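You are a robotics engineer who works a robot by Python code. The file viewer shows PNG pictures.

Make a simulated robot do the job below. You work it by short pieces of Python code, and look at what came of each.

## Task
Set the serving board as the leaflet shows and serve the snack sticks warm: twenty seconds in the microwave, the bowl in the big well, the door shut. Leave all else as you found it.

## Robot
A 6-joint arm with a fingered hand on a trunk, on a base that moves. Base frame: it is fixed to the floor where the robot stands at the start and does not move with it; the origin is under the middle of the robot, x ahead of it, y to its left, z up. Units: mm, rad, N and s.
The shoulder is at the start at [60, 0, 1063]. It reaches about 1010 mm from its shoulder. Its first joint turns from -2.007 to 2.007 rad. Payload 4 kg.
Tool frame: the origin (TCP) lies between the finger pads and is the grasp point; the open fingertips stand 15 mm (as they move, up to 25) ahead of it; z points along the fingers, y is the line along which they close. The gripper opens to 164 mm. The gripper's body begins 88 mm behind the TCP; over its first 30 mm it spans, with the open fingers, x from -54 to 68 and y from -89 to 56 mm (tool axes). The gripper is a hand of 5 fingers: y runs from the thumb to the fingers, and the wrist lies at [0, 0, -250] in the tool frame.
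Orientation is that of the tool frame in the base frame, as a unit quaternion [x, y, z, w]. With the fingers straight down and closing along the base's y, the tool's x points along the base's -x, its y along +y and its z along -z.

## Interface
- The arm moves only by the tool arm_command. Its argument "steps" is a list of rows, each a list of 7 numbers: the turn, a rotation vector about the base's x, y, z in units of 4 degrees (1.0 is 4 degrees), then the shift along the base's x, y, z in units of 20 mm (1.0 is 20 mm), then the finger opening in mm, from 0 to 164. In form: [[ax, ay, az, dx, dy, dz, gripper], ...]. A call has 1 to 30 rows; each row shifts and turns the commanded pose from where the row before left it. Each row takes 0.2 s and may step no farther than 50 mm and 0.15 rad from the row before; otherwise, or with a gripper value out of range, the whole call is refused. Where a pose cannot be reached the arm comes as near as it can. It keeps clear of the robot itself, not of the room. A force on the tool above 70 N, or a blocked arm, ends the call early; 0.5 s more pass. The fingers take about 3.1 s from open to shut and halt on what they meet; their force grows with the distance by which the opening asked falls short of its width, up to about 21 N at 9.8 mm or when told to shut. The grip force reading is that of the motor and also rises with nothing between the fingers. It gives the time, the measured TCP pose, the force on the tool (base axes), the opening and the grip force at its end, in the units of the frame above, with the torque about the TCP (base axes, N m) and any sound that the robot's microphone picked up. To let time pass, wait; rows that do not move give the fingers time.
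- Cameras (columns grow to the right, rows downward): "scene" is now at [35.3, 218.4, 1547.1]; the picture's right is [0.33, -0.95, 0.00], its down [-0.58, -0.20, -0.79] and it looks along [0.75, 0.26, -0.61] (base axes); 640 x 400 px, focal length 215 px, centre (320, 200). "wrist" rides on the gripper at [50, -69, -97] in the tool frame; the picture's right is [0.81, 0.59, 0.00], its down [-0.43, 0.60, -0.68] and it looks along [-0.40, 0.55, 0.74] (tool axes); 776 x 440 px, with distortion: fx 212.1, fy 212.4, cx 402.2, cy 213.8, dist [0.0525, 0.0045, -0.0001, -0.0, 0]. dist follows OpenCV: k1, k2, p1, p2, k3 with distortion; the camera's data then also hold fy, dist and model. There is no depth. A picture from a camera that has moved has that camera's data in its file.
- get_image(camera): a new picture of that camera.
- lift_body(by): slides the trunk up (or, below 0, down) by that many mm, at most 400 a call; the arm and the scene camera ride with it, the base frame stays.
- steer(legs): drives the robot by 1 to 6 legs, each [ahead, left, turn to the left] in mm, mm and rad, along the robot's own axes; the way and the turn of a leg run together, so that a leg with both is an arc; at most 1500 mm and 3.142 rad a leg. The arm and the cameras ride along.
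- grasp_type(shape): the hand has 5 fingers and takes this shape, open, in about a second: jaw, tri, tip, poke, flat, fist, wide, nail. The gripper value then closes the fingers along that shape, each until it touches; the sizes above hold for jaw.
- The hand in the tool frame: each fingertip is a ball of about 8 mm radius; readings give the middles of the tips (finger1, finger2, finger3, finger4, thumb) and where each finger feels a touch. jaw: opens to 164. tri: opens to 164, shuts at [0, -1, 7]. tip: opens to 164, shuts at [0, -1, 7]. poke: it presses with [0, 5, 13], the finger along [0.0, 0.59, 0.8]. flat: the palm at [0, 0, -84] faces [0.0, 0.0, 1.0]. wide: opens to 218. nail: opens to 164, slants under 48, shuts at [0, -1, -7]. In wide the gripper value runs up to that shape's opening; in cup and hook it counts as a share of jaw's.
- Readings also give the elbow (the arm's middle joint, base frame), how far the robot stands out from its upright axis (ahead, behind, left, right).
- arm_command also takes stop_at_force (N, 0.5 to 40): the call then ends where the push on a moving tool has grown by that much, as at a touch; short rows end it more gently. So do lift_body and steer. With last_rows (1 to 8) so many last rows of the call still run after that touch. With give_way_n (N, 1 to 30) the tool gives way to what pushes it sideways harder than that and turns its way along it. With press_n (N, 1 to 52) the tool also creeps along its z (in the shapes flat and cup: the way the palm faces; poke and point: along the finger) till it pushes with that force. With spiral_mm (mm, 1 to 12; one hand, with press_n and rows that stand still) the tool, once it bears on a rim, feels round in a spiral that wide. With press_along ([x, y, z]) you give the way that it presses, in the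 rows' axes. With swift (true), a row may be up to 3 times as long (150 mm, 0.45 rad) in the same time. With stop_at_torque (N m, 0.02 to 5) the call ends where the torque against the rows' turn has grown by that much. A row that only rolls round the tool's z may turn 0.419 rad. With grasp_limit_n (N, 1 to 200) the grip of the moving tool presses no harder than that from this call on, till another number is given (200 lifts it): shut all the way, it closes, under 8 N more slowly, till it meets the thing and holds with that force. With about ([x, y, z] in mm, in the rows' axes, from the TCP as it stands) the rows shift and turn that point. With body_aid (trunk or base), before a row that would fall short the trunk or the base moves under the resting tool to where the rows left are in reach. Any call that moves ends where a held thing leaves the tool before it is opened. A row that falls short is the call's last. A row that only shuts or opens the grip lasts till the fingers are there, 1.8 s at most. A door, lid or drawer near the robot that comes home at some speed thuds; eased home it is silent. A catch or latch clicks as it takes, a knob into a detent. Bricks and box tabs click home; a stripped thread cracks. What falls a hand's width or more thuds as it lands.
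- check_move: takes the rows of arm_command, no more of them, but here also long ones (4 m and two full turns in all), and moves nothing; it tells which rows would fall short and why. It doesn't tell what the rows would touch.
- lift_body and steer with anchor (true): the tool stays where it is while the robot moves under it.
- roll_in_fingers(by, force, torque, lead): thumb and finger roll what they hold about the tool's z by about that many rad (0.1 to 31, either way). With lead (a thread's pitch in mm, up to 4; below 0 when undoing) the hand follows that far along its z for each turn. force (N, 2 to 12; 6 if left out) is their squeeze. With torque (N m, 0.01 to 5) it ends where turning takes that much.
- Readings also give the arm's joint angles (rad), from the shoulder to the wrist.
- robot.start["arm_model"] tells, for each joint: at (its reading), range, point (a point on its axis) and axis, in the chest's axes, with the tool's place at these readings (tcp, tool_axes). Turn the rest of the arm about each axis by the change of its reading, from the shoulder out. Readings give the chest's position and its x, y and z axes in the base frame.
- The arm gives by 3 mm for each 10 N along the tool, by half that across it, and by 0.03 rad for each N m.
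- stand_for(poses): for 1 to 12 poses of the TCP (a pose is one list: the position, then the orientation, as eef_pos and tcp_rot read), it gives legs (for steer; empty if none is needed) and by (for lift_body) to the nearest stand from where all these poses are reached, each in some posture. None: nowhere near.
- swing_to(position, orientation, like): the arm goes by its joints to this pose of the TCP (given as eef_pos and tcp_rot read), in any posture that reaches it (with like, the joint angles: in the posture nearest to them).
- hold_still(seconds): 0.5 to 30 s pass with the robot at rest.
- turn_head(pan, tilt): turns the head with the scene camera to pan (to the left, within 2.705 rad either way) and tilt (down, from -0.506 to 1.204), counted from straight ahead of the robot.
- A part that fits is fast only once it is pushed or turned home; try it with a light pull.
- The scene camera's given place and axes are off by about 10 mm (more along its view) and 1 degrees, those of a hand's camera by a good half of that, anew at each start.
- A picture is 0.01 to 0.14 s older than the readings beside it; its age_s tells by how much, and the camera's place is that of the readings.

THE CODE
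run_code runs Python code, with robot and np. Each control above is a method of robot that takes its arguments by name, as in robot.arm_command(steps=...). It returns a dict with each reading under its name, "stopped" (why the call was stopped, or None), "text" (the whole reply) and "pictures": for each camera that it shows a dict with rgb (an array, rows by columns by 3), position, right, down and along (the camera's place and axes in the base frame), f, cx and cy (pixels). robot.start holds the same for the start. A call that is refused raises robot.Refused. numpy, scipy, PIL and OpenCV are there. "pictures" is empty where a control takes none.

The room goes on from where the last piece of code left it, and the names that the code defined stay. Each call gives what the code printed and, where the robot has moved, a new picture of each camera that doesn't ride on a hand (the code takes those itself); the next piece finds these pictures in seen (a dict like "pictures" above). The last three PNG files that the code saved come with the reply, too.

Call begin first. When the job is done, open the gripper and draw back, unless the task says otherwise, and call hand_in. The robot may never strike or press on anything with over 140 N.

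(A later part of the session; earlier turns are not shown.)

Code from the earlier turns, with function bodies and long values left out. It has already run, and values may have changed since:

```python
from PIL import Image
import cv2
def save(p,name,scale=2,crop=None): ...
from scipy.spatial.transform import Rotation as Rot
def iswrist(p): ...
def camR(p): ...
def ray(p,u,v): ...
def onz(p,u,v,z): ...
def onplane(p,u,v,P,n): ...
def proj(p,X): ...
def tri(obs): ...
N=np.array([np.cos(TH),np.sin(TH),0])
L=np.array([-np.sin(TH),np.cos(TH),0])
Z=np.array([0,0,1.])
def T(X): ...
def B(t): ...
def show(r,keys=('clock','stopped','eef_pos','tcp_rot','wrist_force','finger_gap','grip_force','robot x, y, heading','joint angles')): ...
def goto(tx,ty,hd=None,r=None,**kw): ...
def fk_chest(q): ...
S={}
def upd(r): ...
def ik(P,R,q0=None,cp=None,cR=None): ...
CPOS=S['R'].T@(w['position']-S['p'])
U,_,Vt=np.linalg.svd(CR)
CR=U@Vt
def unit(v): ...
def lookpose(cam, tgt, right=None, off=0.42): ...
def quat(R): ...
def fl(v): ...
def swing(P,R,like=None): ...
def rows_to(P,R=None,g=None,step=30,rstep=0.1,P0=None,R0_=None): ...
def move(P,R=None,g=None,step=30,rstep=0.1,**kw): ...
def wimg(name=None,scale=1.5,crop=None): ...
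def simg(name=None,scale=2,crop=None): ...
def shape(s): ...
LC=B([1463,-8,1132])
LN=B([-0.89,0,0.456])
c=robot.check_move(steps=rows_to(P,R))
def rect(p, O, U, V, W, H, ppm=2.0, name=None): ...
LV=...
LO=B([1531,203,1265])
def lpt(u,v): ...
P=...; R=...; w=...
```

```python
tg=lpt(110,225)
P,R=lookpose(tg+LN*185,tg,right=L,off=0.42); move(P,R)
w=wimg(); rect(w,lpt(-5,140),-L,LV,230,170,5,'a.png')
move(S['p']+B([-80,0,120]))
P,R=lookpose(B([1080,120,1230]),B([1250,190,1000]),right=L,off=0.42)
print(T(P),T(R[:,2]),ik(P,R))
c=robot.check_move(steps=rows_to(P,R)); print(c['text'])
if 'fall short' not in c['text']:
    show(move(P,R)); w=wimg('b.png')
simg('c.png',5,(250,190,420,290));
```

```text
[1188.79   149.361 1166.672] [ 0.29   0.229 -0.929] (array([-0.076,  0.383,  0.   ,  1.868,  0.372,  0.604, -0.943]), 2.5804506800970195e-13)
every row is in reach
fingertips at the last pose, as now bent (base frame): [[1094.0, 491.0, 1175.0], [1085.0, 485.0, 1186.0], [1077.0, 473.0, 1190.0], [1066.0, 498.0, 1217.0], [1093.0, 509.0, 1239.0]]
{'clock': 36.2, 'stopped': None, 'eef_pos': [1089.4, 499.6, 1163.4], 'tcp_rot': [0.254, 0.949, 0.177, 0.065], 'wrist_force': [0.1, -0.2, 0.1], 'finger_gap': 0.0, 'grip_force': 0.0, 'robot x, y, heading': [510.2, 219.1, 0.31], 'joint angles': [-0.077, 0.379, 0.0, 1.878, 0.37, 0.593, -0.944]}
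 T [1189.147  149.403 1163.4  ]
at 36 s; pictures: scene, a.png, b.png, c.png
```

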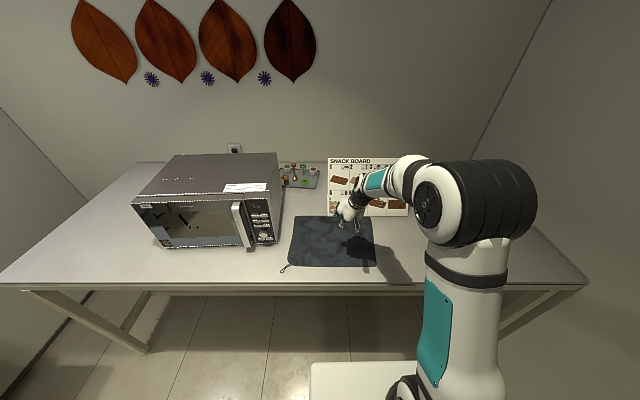

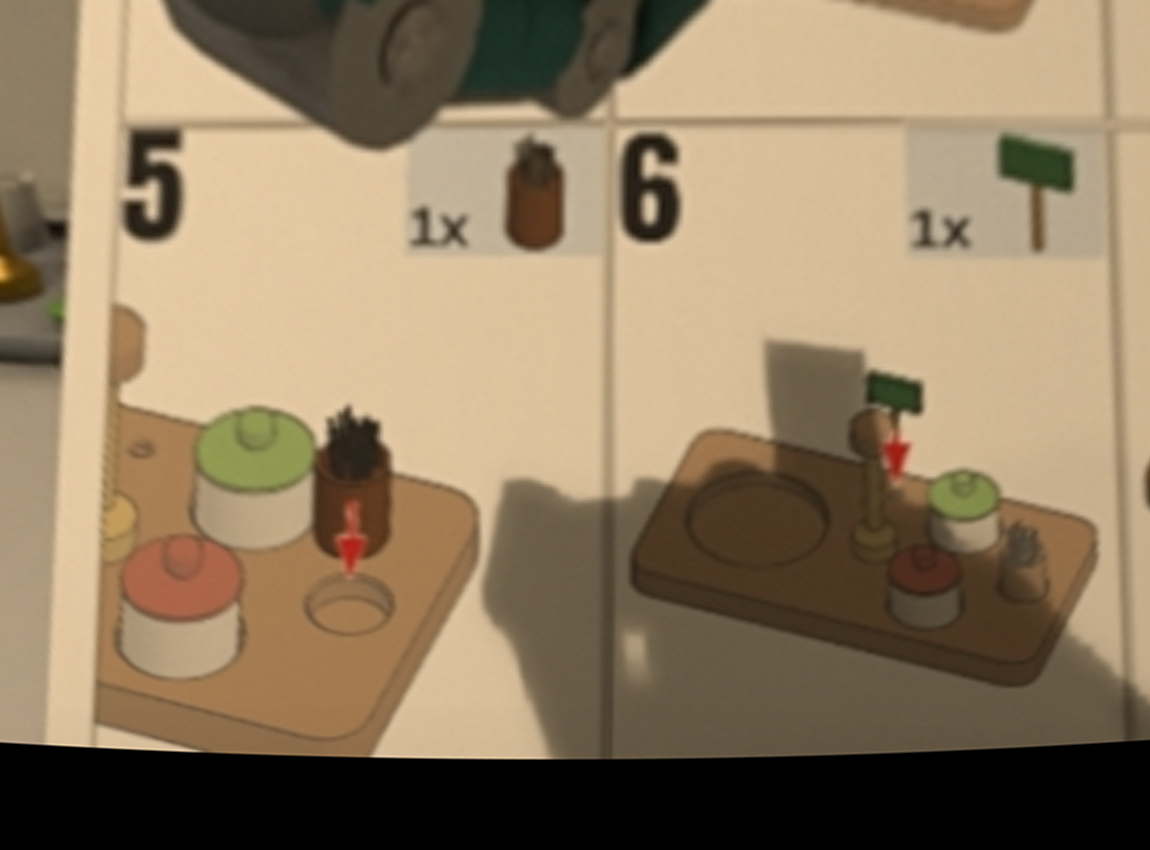

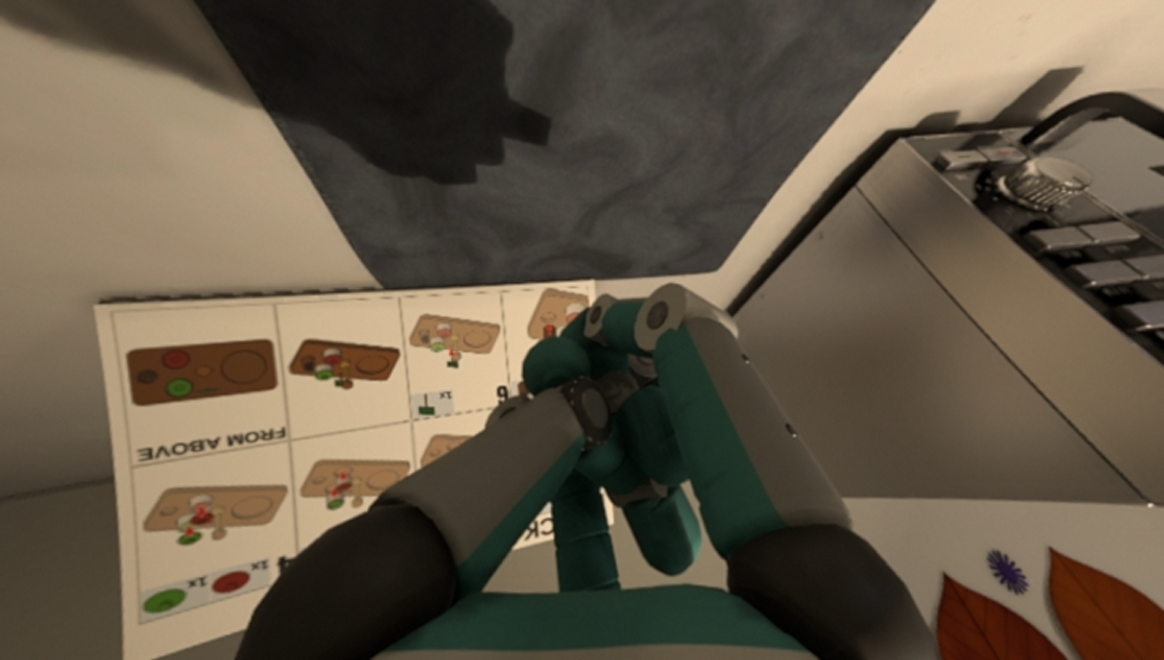

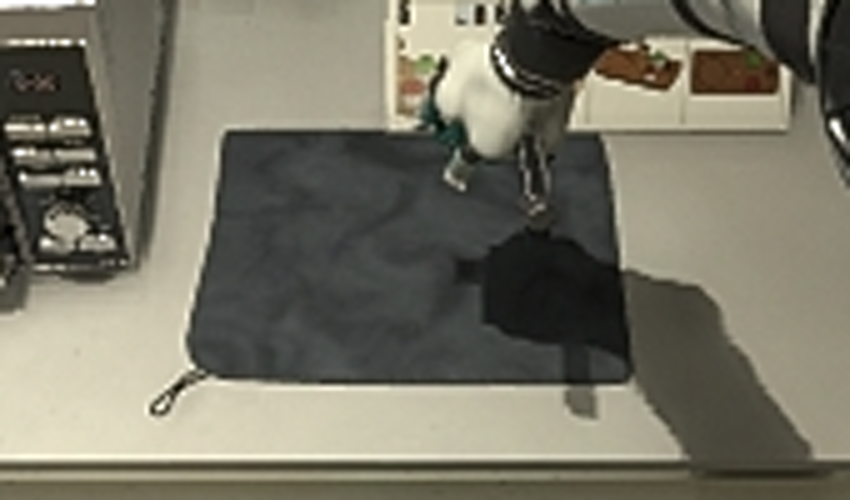

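```python
move(S['p']+B([-50,-250,200]))
robot.turn_head(pan=-0.2,tilt=1.2); p4=simg('a.png',2)
robot.turn_head(pan=1.3,tilt=0.5); p5=simg('b.png',2)
robot.turn_head(pan=2.6,tilt=0.5); p6=simg('c.png',2)
robot.turn_head(pan=-2.4,tilt=0.5)
```

```text
at 49 s; pictures: scene, a.png, b.png, c.png
```

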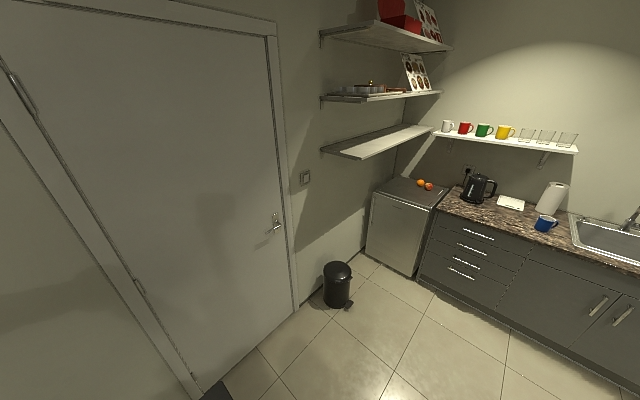

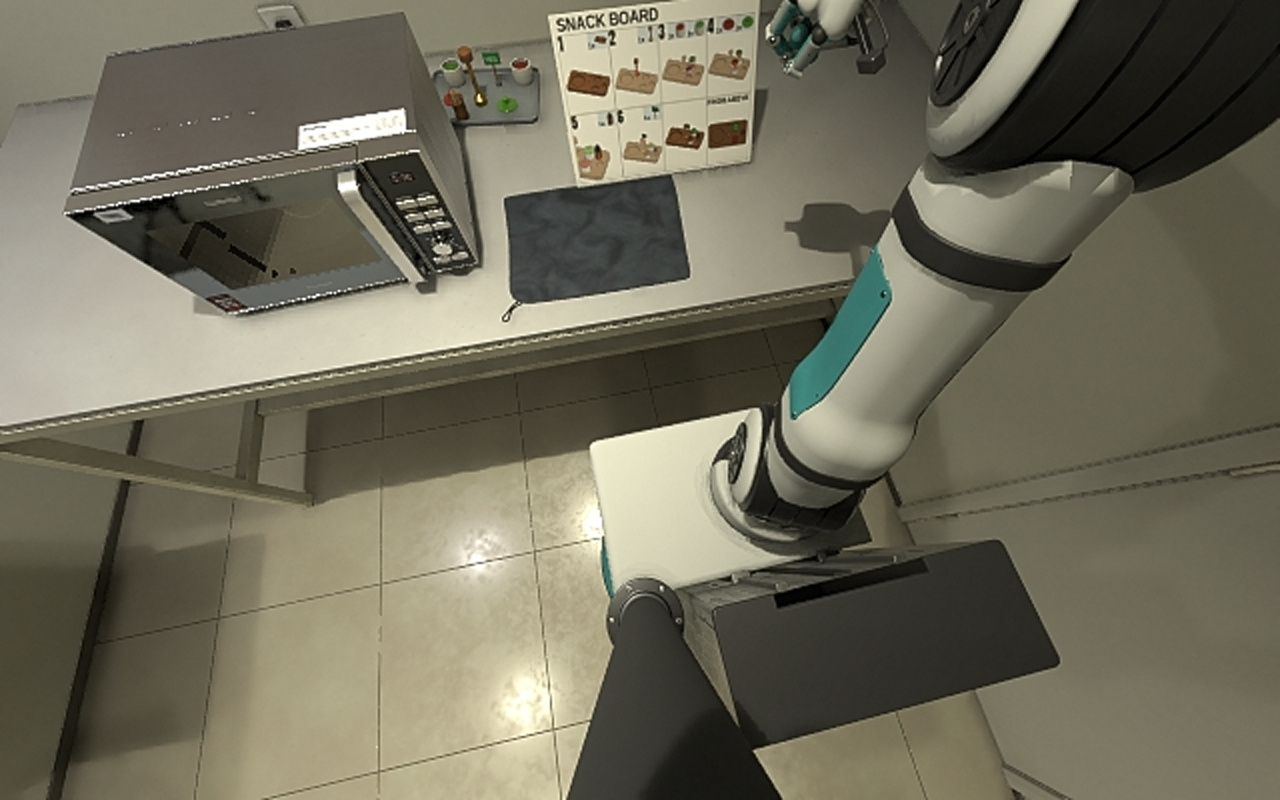

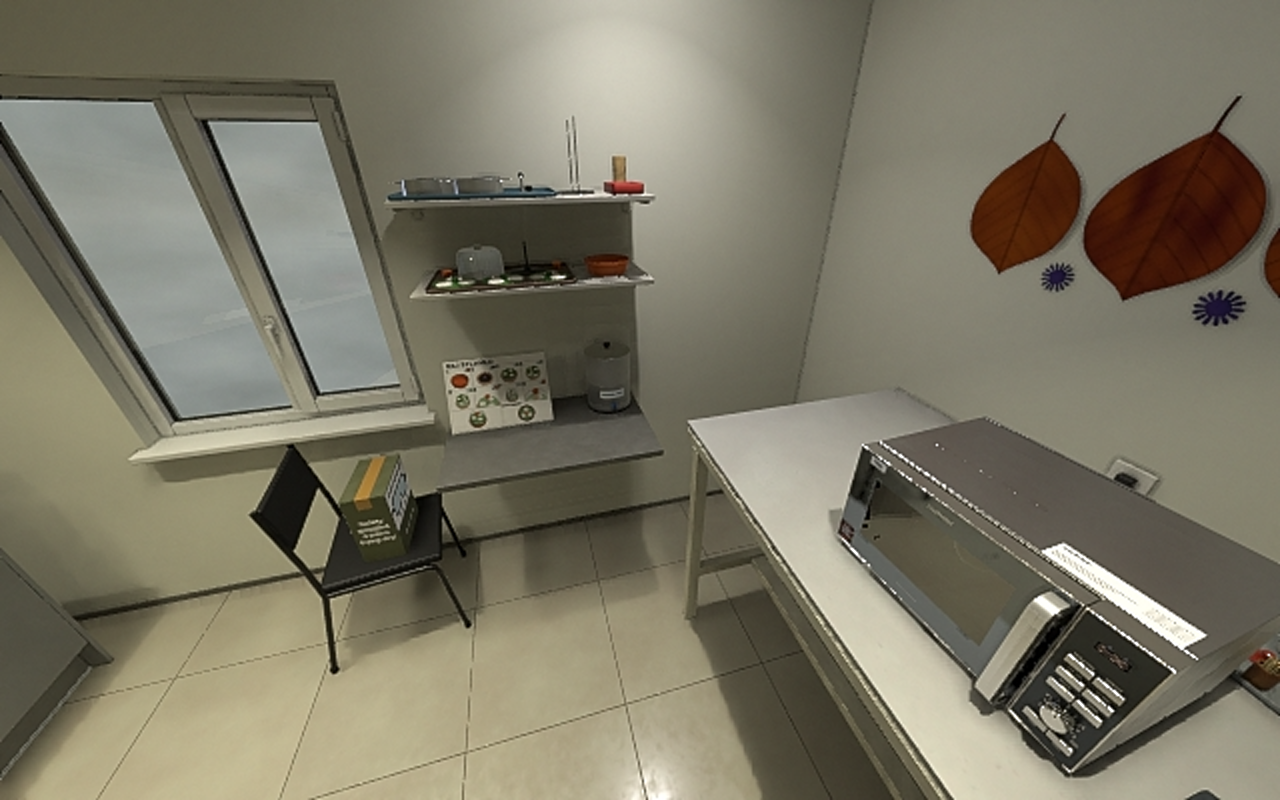

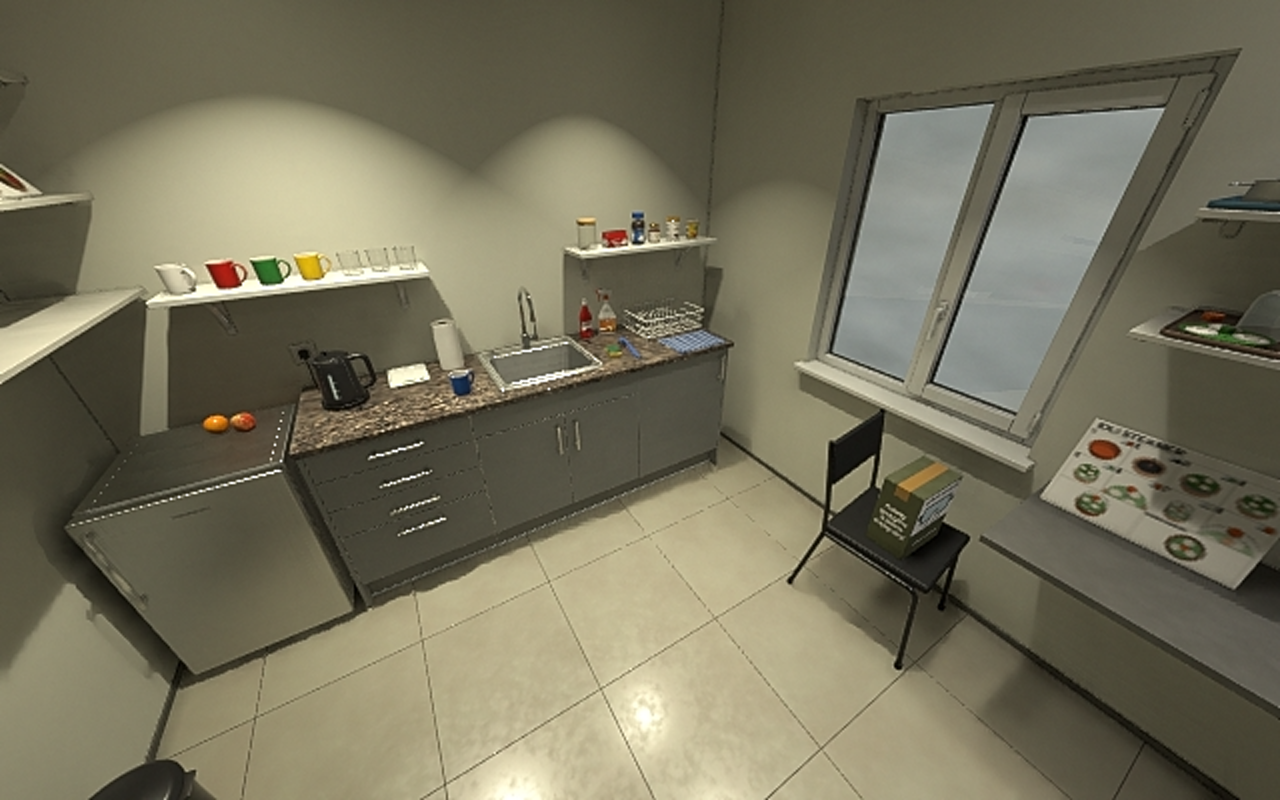

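```python
robot.turn_head(pan=0,tilt=0.75)
r=upd(robot.lift_body(by=130)); show(r)
r=upd(goto(740,50)); show(r); print(r['stands out'])
P,R=lookpose(B([1480,60,1500]),B([1740,60,1000]),right=L,off=0.42)
print(T(P),T(R[:,2]),ik(P,R))
P,R=lookpose(B([1480,60,1500]),B([1790,60,1000]),right=L,off=0.6)
print(T(P),T(R[:,2]),ik(P,R))
```

```text
{'clock': 54.0, 'stopped': None, 'eef_pos': [1118.9, 245.7, 1493.0], 'tcp_rot': [0.254, 0.949, 0.177, 0.064], 'wrist_force': [0.3, -0.6, -0.5], 'finger_gap': 0.0, 'grip_force': 0.1, 'robot x, y, heading': [510.1, 219.1, 0.31], 'joint angles': [0.435, 0.171, 0.0, 1.63, 0.363, 1.183, -1.29]}
 T [1141.041 -101.638 1493.   ]
{'clock': 56.9, 'stopped': None, 'eef_pos': [1300.2, 296.6, 1494.4], 'tcp_rot': [0.254, 0.949, 0.177, 0.064], 'wrist_force': [0.3, 0.2, 0.1], 'finger_gap': 0.0, 'grip_force': 0.2, 'robot x, y, heading': [693.5, 267.8, 0.305], 'joint angles': [0.435, 0.169, 0.0, 1.63, 0.363, 1.185, -1.288]}
 T [1329.259 -107.53  1494.4  ]
[629.0, 349.0, 316.0, 309.0]
[1579.242   61.04  1417.19 ] [ 0.154  0.003 -0.988] (array([-0.019,  0.992,  0.   ,  0.537,  0.   ,  1.414, -0.609]), 17.328747280730816)
[1596.948   61.04  1444.957] [ 0.399  0.003 -0.917] (array([-0.02 ,  0.852,  0.   ,  0.74 , -0.005,  1.14 , -0.607]), 1.8721645722274232e-13)
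at 57 s; pictures: scene
```

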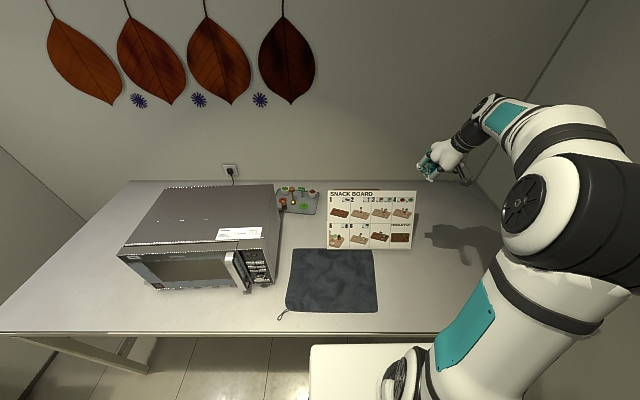

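```python
P,R=lookpose(B([1540,60,1450]),B([1800,60,1000]),right=L,off=0.6)
print(T(P),T(R[:,2]),ik(P,R))
show(move(P,R))
w2=wimg('a.png')
def top(p,x0,x1,y0,y1,z,ppm=2.0,name=None,grid=50):
    im=rect(p,B([x1,y1,z]),-L,-N,y1-y0,x1-x0,ppm)
    im=im.copy()
    if grid:
        for x in range(int(np.ceil(x0/grid))*grid,int(x1),grid):
            v=int((x1-x)*ppm); cv2.line(im,(0,v),(12,v),(255,255,0),1); cv2.putText(im,str(x),(14,v+4),0,0.4,(255,255,0),1)
            for y in range(int(np.ceil(y0/grid))*grid,int(y1),grid):
                cv2.drawMarker(im,(int((y1-y)*ppm),v),(0,255,255),0,5,1)
        for y in range(int(np.ceil(y0/grid))*grid,int(y1),grid):
            u=int((y1-y)*ppm); cv2.line(im,(u,0),(u,12),(255,255,0),1); cv2.putText(im,str(y),(u-10,24),0,0.4,(255,255,0),1)
    if name: Image.fromarray(im).save(name)
    return im
top(w2,1450,2050,-350,600,995,1.4,'b.png');
```

```text
[1655.181   61.04  1391.349] [ 0.37   0.003 -0.929] (array([-0.018,  1.227,  0.   ,  0.206, -0.004,  1.294, -0.61 ]), 17.03918848181222)
{'clock': 60.5, 'stopped': None, 'eef_pos': [1540.7, 536.5, 1400.3], 'tcp_rot': [0.303, 0.935, 0.118, 0.145], 'wrist_force': [0.6, 0.2, 0.4], 'finger_gap': 0.0, 'grip_force': 0.0, 'robot x, y, heading': [693.5, 267.8, 0.305], 'joint angles': [0.005, 1.183, 0.0, 0.237, 0.024, 1.344, -0.646]}
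 T [1630.699   49.077 1400.3  ]
at 60 s; pictures: scene, a.png, b.png
```

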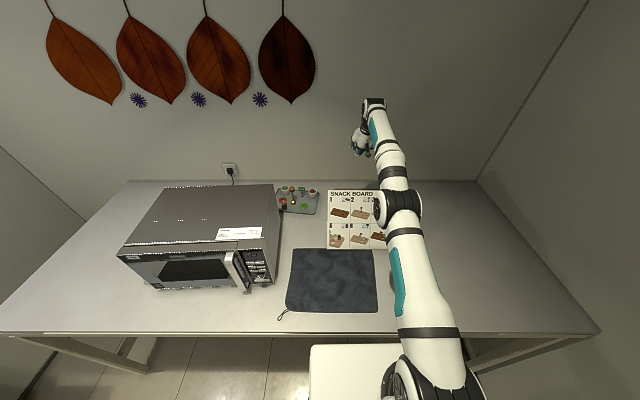

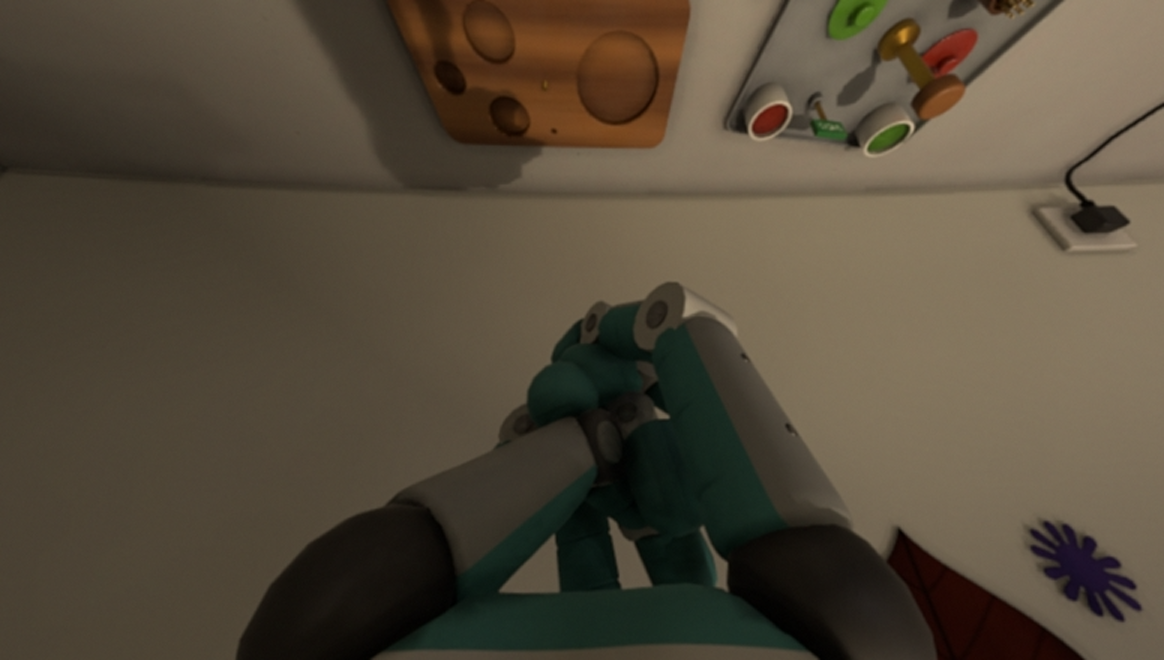

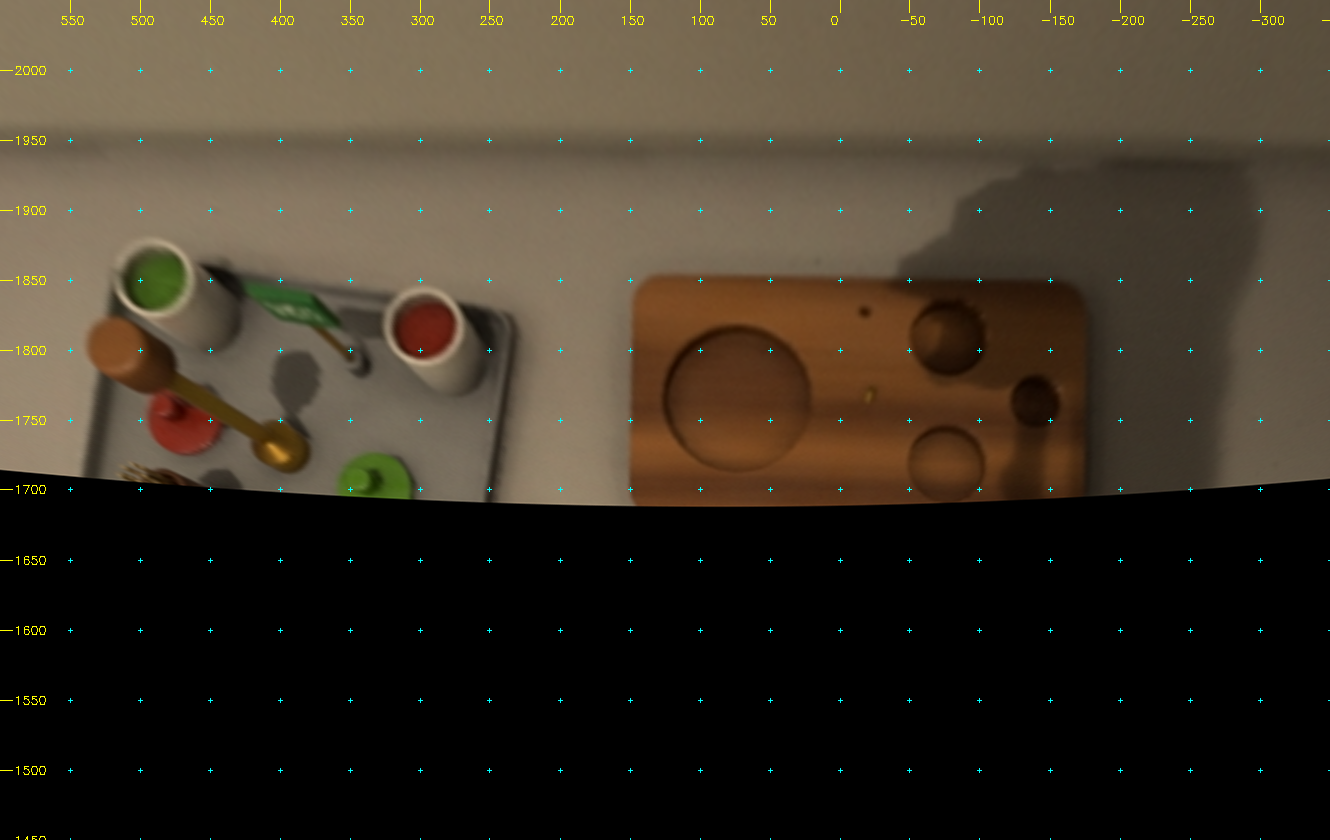

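```python
move(B([1400,-150,1430]))
# camera looking back at the robot
for rt in (L,-L,Z,-Z):
  for cam in (B([1350,-300,1250]),):
    P,R=lookpose(cam,B([740,50,1100]),right=rt,off=0.2)
    print(T(P),T(R[:,2]),[ik(P,R,q0) for q0 in (None,[0.5,0.8,0,1.2,0,1.3,2],[0.5,0.8,0,1.2,0,1.3,-2])])
```

```text
[1247.94  -237.152 1201.611] [-0.848  0.419  0.325] [(array([ 0.516,  0.994,  0.   ,  1.64 , -0.143,  1.414, -0.815]), 358.08346678787683), (array([ 0.516,  0.994,  0.   ,  1.64 , -0.143,  1.414, -0.815]), 358.0834663400924), (array([ 0.516,  0.994,  0.   ,  1.64 , -0.144,  1.414, -0.815]), 358.0834662094911)]
[1236.155 -238.968 1245.297] [-0.603  0.413 -0.682] [(array([ 0.371,  0.777,  0.   ,  1.503, -0.104,  1.414, -3.002]), 263.83277847803714), (array([0.585, 0.794, 0.   , 1.485, 0.013, 1.414, 2.37 ]), 95.32887830810265), (array([ 0.371,  0.777,  0.   ,  1.503, -0.104,  1.414, -3.002]), 263.8327784419619)]
[1253.116 -218.334 1224.471] [-0.984 -0.033 -0.175] [(array([ 0.348,  0.898,  0.   ,  1.589, -0.496,  1.414, -2.352]), 206.71633218547757), (array([ 0.48 ,  0.87 ,  0.   ,  1.452, -0.536,  1.414,  3.002]), 325.32073841828844), (array([ 0.348,  0.898,  0.   ,  1.589, -0.496,  1.414, -2.352]), 206.71633221924196)]
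[1230.979 -257.786 1222.437] [-0.467  0.866 -0.182] [(array([0.765, 0.903, 0.   , 1.573, 0.414, 1.414, 1.056]), 214.56117687447886), (array([0.765, 0.903, 0.   , 1.573, 0.414, 1.414, 1.056]), 214.5611769565795), (array([ 0.765,  0.902,  0.   ,  1.573, -2.728, -1.414, -2.086]), 214.5623365923783)]
at 64 s; pictures: scene
```

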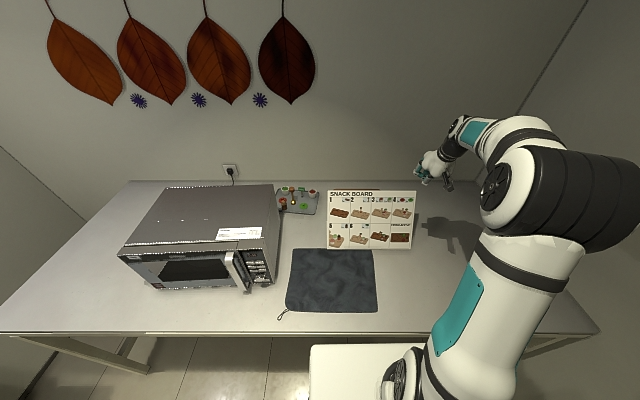

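```python
def Rdown(yaw,tilt=0,tdir=0):
    # yaw=0: tool y along +L, tool x along -N ; tilt: fingers lean toward table direction tdir
    R=np.array([-N,L,-Z]).T
    R=Rot.from_rotvec(Z*yaw).as_matrix()@R
    d=N*np.cos(tdir)+L*np.sin(tdir)
    return Rot.from_rotvec(np.cross(d,Z)*tilt).as_matrix()@R
print(T(Rdown(0,0.3)[:,2]))
R=Rdown(0.9); P=B([1120,-400,1180]); print(ik(P,R),T(R@CR[:,2]))
move(B([1150,-400,1350]),Rdown(0.5,0.1,-0.8))
show(move(P,R)); w=wimg(); Image.fromarray(cv2.resize(w['rgb'][::-1,::-1],None,fx=1.6,fy=1.6)).save('a.png')
```

```text
[ 0.296 -0.    -0.955]
(array([ 0.843,  0.621,  0.   ,  1.826, -0.276,  0.66 , -3.002]), 62.93643668747376) [-0.18   0.654 -0.735]
{'clock': 68.5, 'stopped': None, 'eef_pos': [1216.1, -36.0, 1331.3], 'tcp_rot': [-0.404, 0.914, -0.039, 0.024], 'wrist_force': [-0.1, -0.1, 0.0], 'finger_gap': 0.0, 'grip_force': 0.1, 'robot x, y, heading': [693.5, 267.8, 0.305], 'joint angles': [0.909, 0.396, 0.0, 1.698, 0.0, 0.956, -3.007]}
 T [1149.163 -399.525 1331.3  ]
at 68 s; pictures: scene, a.png
```

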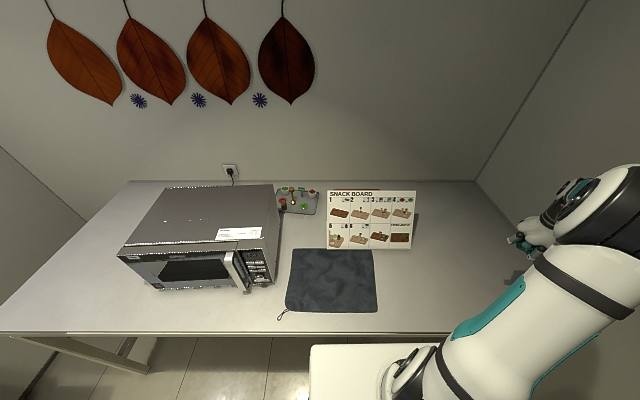

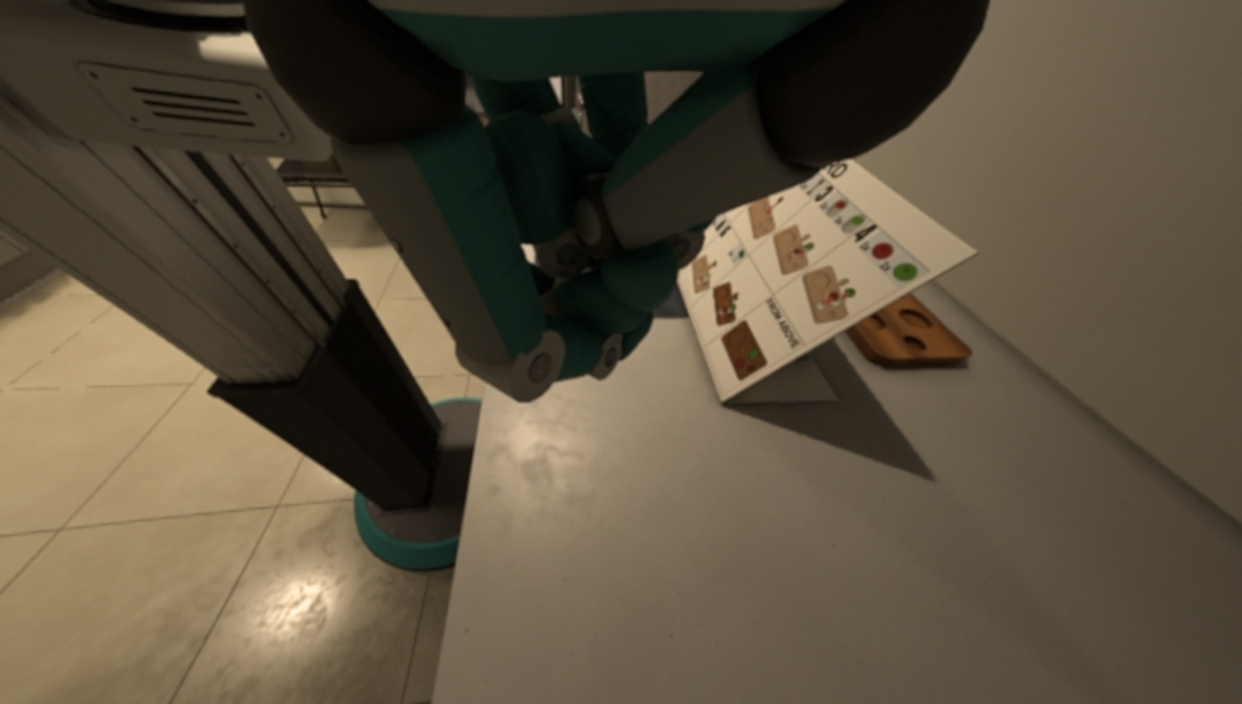

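```python
def un(u,v,s=1.6): return (775-u/s,439-v/s)
for Lp in (-100,-140,-180):
    print(Lp,'plat bottom front',T(onplane(w,*un(328,160),B([0,Lp,0]),L)),'plat top',T(onplane(w,*un(262,66),B([0,Lp,0]),L)),'bottom rear',T(onplane(w,*un(80,142),B([0,Lp,0]),L)))
for Lp in (-60,-100,-140):
    print(Lp,'col',T(onplane(w,*un(303,378),B([0,Lp,0]),L)),T(onplane(w,*un(428,505),B([0,Lp,0]),L)),T(onplane(w,*un(213,390),B([0,Lp,0]),L)))
for Lp in (160,200,240):
    print(Lp,'colL',T(onplane(w,*un(355,283),B([0,Lp,0]),L)),T(onplane(w,*un(440,425),B([0,Lp,0]),L)))
print('edge',T(onz(w,*un(485,400),995)),T(onz(w,*un(434,700),995)))
print('leaf',T(onz(w,*un(722,404),995)),T(onz(w,*un(836,401),995)))
print(S['cp'],T(S['cp']))
p=seen['scene']; print(T(p['position']))
for z in (1280,1300,1320): print(T(onz(p,311,344,z)),T(onz(p,440,343,z)))
print(T(onz(p,320,333,995)),T(onz(p,100,332,995)),T(onz(p,598,334,995)))
```

```text
-100 plat bottom front [ 926.401 -100.    1276.772] plat top [ 916.429 -100.    1339.891] bottom rear [ 750.665 -100.    1274.854]
-140 plat bottom front [ 948.35  -140.    1293.454] plat top [ 939.43  -140.    1349.909] bottom rear [ 791.164 -140.    1291.738]
-180 plat bottom front [ 970.299 -180.    1310.135] plat top [ 962.432 -180.    1359.928] bottom rear [ 831.663 -180.    1308.622]
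-60 col [677.19  -60.    890.666] [656.247 -60.    128.869] [530.261 -60.    866.955]
-100 col [ 720.838 -100.     942.62 ] [ 701.895 -100.     253.56 ] [ 587.938 -100.     921.173]
-140 col [ 764.485 -140.     994.574] [ 747.542 -140.     378.25 ] [ 645.615 -140.     975.391]
160 colL [709.336 160.    928.468] [699.865 160.    295.773]
200 colL [682.73 200.   896.77] [672.666 200.    224.465]
240 colL [656.124 240.    865.071] [645.467 240.    153.158]
edge [1022.463 -195.272  995.   ] [1015.736 -500.768  995.   ]
leaf [1380.37  -223.534  995.   ] [1561.724 -227.493  995.   ]
[ 693.4  266.2 1440.4] [ 741.336   45.691 1440.4  ]
[ 776.38   230.601 1915.2  ]
[ 924.452  253.868 1280.   ] [ 926.8    -72.384 1280.   ]
[ 919.789  253.135 1300.   ] [ 922.064  -62.844 1300.   ]
[ 915.127  252.402 1320.   ] [ 917.328  -53.304 1320.   ]
[1026.327  231.436  995.   ] [1029.2   1065.113  995.   ] [1023.597 -814.231  995.   ]
at 68 s; pictures: none, as the robot has not moved
```

```python
def move(P,R=None,g=None,step=30,rstep=0.1,check=True,**kw):
    P=np.array(P,float); Rt=S['R'] if R is None else R
    rows=rows_to(P,R,g,step,rstep)
    if check:
        c=robot.check_move(steps=rows_to(P,R,g,max(step,40),max(rstep,0.12))[:30])['text']
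        if 'every row is in reach' not in c:
            raise RuntimeError('CHECK: '+c[:400])
    if g is not None: S['g']=g
    for i in range(0,len(rows),30):
        r=upd(robot.arm_command(steps=rows[i:i+30],**kw))
        if r['stopped']: print('STOPPED',r['stopped']); break
    e=np.linalg.norm(S['p']-P); a=np.linalg.norm(Rot.from_matrix(S['R']@Rt.T).as_rotvec())
    if (e>5 or a>0.03) and not r['stopped']: print('OFF by',round(e,1),round(a,3),r['text'][:200])
    return r
move(B([1230,-50,1400]),Rdown(-0.6,0.2))
r=upd(robot.lift_body(by=r['trunk travel left (down, up)'][1] if False else S['r']['trunk travel left (down, up)'][1]-1)); show(r)
r=upd(goto(950,150)); show(r)
robot.turn_head(pan=0,tilt=1.1)
```

```text
{'clock': 73.3, 'stopped': None, 'eef_pos': [1187.8, 320.7, 1424.3], 'tcp_rot': [0.142, 0.985, 0.043, 0.088], 'wrist_force': [0.2, -0.1, 0.5], 'finger_gap': 0.0, 'grip_force': 0.1, 'robot x, y, heading': [693.5, 267.8, 0.305], 'joint angles': [0.253, -0.077, 0.0, 2.107, 0.061, 0.923, -1.264]}
 T [1229.283  -50.79  1424.3  ]
{'clock': 76.3, 'stopped': None, 'eef_pos': [1357.5, 484.0, 1425.5], 'tcp_rot': [0.142, 0.985, 0.043, 0.088], 'wrist_force': [0.6, 0.5, -0.3], 'finger_gap': 0.0, 'grip_force': 0.0, 'robot x, y, heading': [861.2, 427.7, 0.307], 'joint angles': [0.251, -0.075, 0.0, 2.105, 0.061, 0.923, -1.262]}
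 T [1440.189   54.014 1425.5  ]
at 78 s; pictures: scene
```

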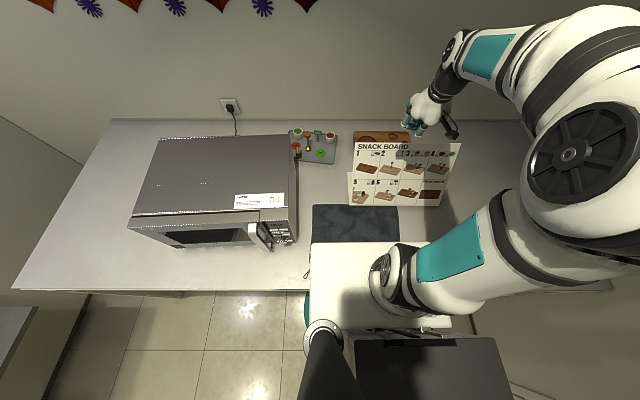

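```python
p=seen['scene']; print(T(p['position']),T(p['along']),T(S['cp']))
R=Rdown(-0.25); P=B([1060,-330,1250]); print(ik(P,R),T(R@CR[:,2]))
move(B([1350,-250,1430]),Rdown(-0.6,0.1))
R=Rdown(-0.1); P=B([1130,-350,1300]); print(ik(P,R),T(R@CR[:,2]))
show(move(P,R)); wa=wimg(); Image.fromarray(cv2.resize(wa['rgb'][::-1,::-1],None,fx=1.6,fy=1.6)).save('a.png'); print(T(wa['position']))
```

```text
[ 961.804  336.717 1904.8  ] [ 0.453 -0.    -0.891] [ 951.453  150.323 1457.9  ]
(array([ 1.467,  0.409,  0.   ,  1.974, -0.001,  0.759, -2.787]), 5.472946573244445e-13) [ 0.523  0.431 -0.735]
(array([ 1.336,  0.394,  0.   ,  1.845, -0.001,  0.902, -2.806]), 2.5217469654475875e-13) [ 0.453  0.504 -0.735]
{'clock': 84.6, 'stopped': None, 'eef_pos': [1186.6, 3.0, 1300.2], 'tcp_rot': [-0.102, 0.995, -0.001, -0.001], 'wrist_force': [-0.5, 0.1, 1.0], 'finger_gap': 0.0, 'grip_force': 0.1, 'robot x, y, heading': [861.2, 427.7, 0.307], 'joint angles': [1.33, 0.4, 0.0, 1.833, -0.003, 0.908, -2.8]}
 T [1132.736 -353.466 1300.2  ]
[1074.98  -417.372 1398.7  ]
at 85 s; pictures: scene, a.png
```

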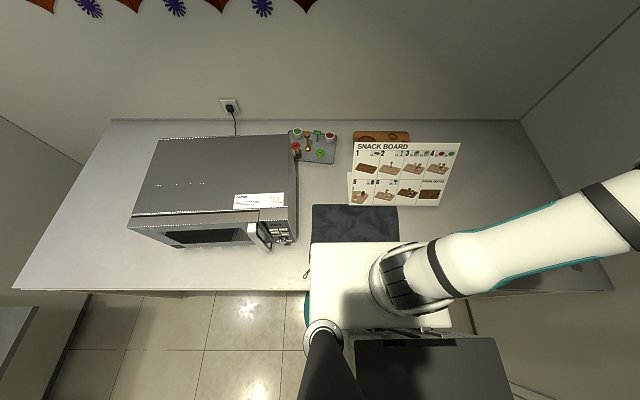

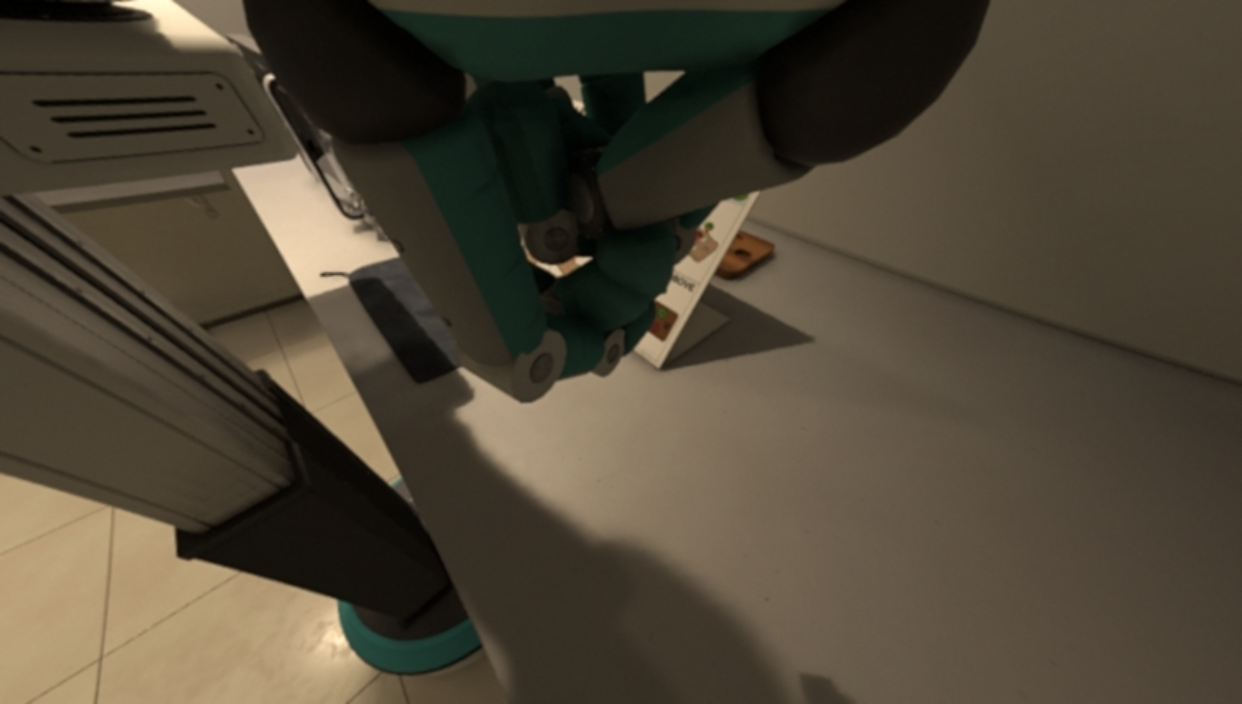

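```python
w_=dict(w); w_['position']=np.array(w['position'])+np.array([861.2-693.5,427.7-267.8,0])
for a,b in (((303,378),(304,483)),((355,283),(263,372)),((213,390),(180,556))):
    X,e=tri([(w_,*un(*a)),(wa,*un(*b))]); print(T(X),e)
print('edge',T(onz(wa,*un(305,297),995)),T(onz(wa,*un(510,690),995)))
```

```text
[904.311  22.603 910.168] [3.7, 3.7]
[909.534 274.45  922.487] [3.0, 3.0]
[788.38    7.834 914.854] [0.8, 0.8]
edge [1022.637  339.665  995.   ] [1020.549 -370.127  995.   ]
at 85 s; pictures: none, as the robot has not moved
```

```python
move(B([1350,-250,1430]),Rdown(-0.6,0.1))
move(B([1450,100,1430]),Rdown(-0.9,0.1))
r=upd(goto(1032,170,stop_at_force=20)); show(r); print(T(S['cp']),r['stands out'])
for nm,pt in dict(green=(1820,455,1040),red=(1795,280,1040),post=(1728,398,1120),hole=(1815,-18,1070),pick=(1670,460,1050),small=(1760,-135,1060)).items():
    print(nm,[ (t,round(ik(B(pt),Rdown(-0.9,t))[1],1),round(ik(B(pt)+Z*100,Rdown(-0.9,t))[1],1)) for t in (0,0.1,0.2,0.3)])
```

```text
{'clock': 95.2, 'stopped': None, 'eef_pos': [1427.0, 575.9, 1430.1], 'tcp_rot': [0.293, 0.955, 0.028, 0.039], 'wrist_force': [-0.4, -0.1, 1.5], 'finger_gap': 0.0, 'grip_force': 0.0, 'robot x, y, heading': [935.1, 469.0, 0.304], 'joint angles': [0.12, -0.01, 0.0, 2.011, 0.017, 1.044, -0.799]}
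 T [1534.078  120.802 1430.1  ]
[1034.2    172.393 1458.8  ] [551.0, 341.0, 311.0, 315.0]
green [(0, 29.3, 17.4), (0.1, 12.0, 0.0), (0.2, 0.0, 0.0), (0.3, 0.0, 0.0)]
red [(0, 0.0, 0.0), (0.1, 0.0, 0.0), (0.2, 0.0, 0.0), (0.3, 0.0, 0.0)]
post [(0, 0.0, 0.0), (0.1, 0.0, 0.0), (0.2, 0.0, 0.0), (0.3, 0.0, 0.0)]
hole [(0, 0.0, 0.0), (0.1, 0.0, 0.0), (0.2, 0.0, 0.0), (0.3, 0.0, 0.0)]
pick [(0, 0.0, 0.0), (0.1, 0.0, 0.0), (0.2, 0.0, 0.0), (0.3, 0.0, 0.0)]
small [(0, 0.0, 0.0), (0.1, 0.0, 0.0), (0.2, 0.0, 0.0), (0.3, 0.0, 0.0)]
at 95 s; pictures: scene
```

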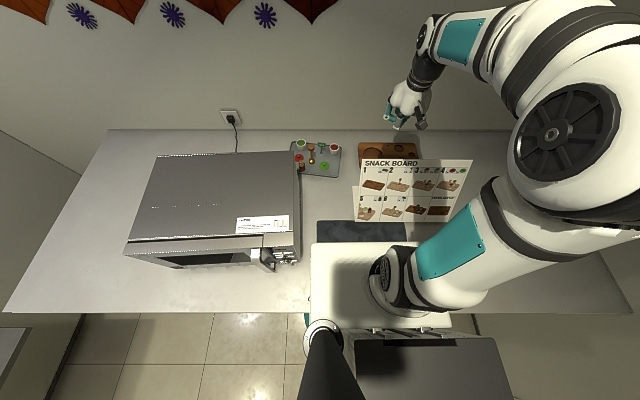

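```python
V={}
def campose(cam,yaw,tilt=0,tdir=0):
    R=Rdown(yaw,tilt,tdir); return B(cam)-R@CPOS,R
def view(nm,cam,yaw,tilt=0,tdir=0):
    P,R=campose(cam,yaw,tilt,tdir); move(P,R); r=upd(robot.hold_still(seconds=0.5))
    w=wimg(); w['tp']=S['p'].copy(); w['tR']=S['R'].copy(); V[nm]=w; return w
print(T(Rdown(-0.94)@CR[:,2]))
move(B([1740,-12,1400]),Rdown(-0.94,0.1))
view('b1',(1670,-12,1340),-0.94)
view('b2',(1760,-190,1300),0.5)
view('b3',(1760,170,1300),-2.4)
top(V['b1'],1640,1900,-200,180,1012,3,'a.png');top(V['b2'],1640,1900,-200,180,1012,3,'b.png');top(V['b3'],1640,1900,-200,180,1012,3,'c.png');
```

```text
[ 0.678 -0.001 -0.735]
at 112 s; pictures: scene, a.png, b.png, c.png
```

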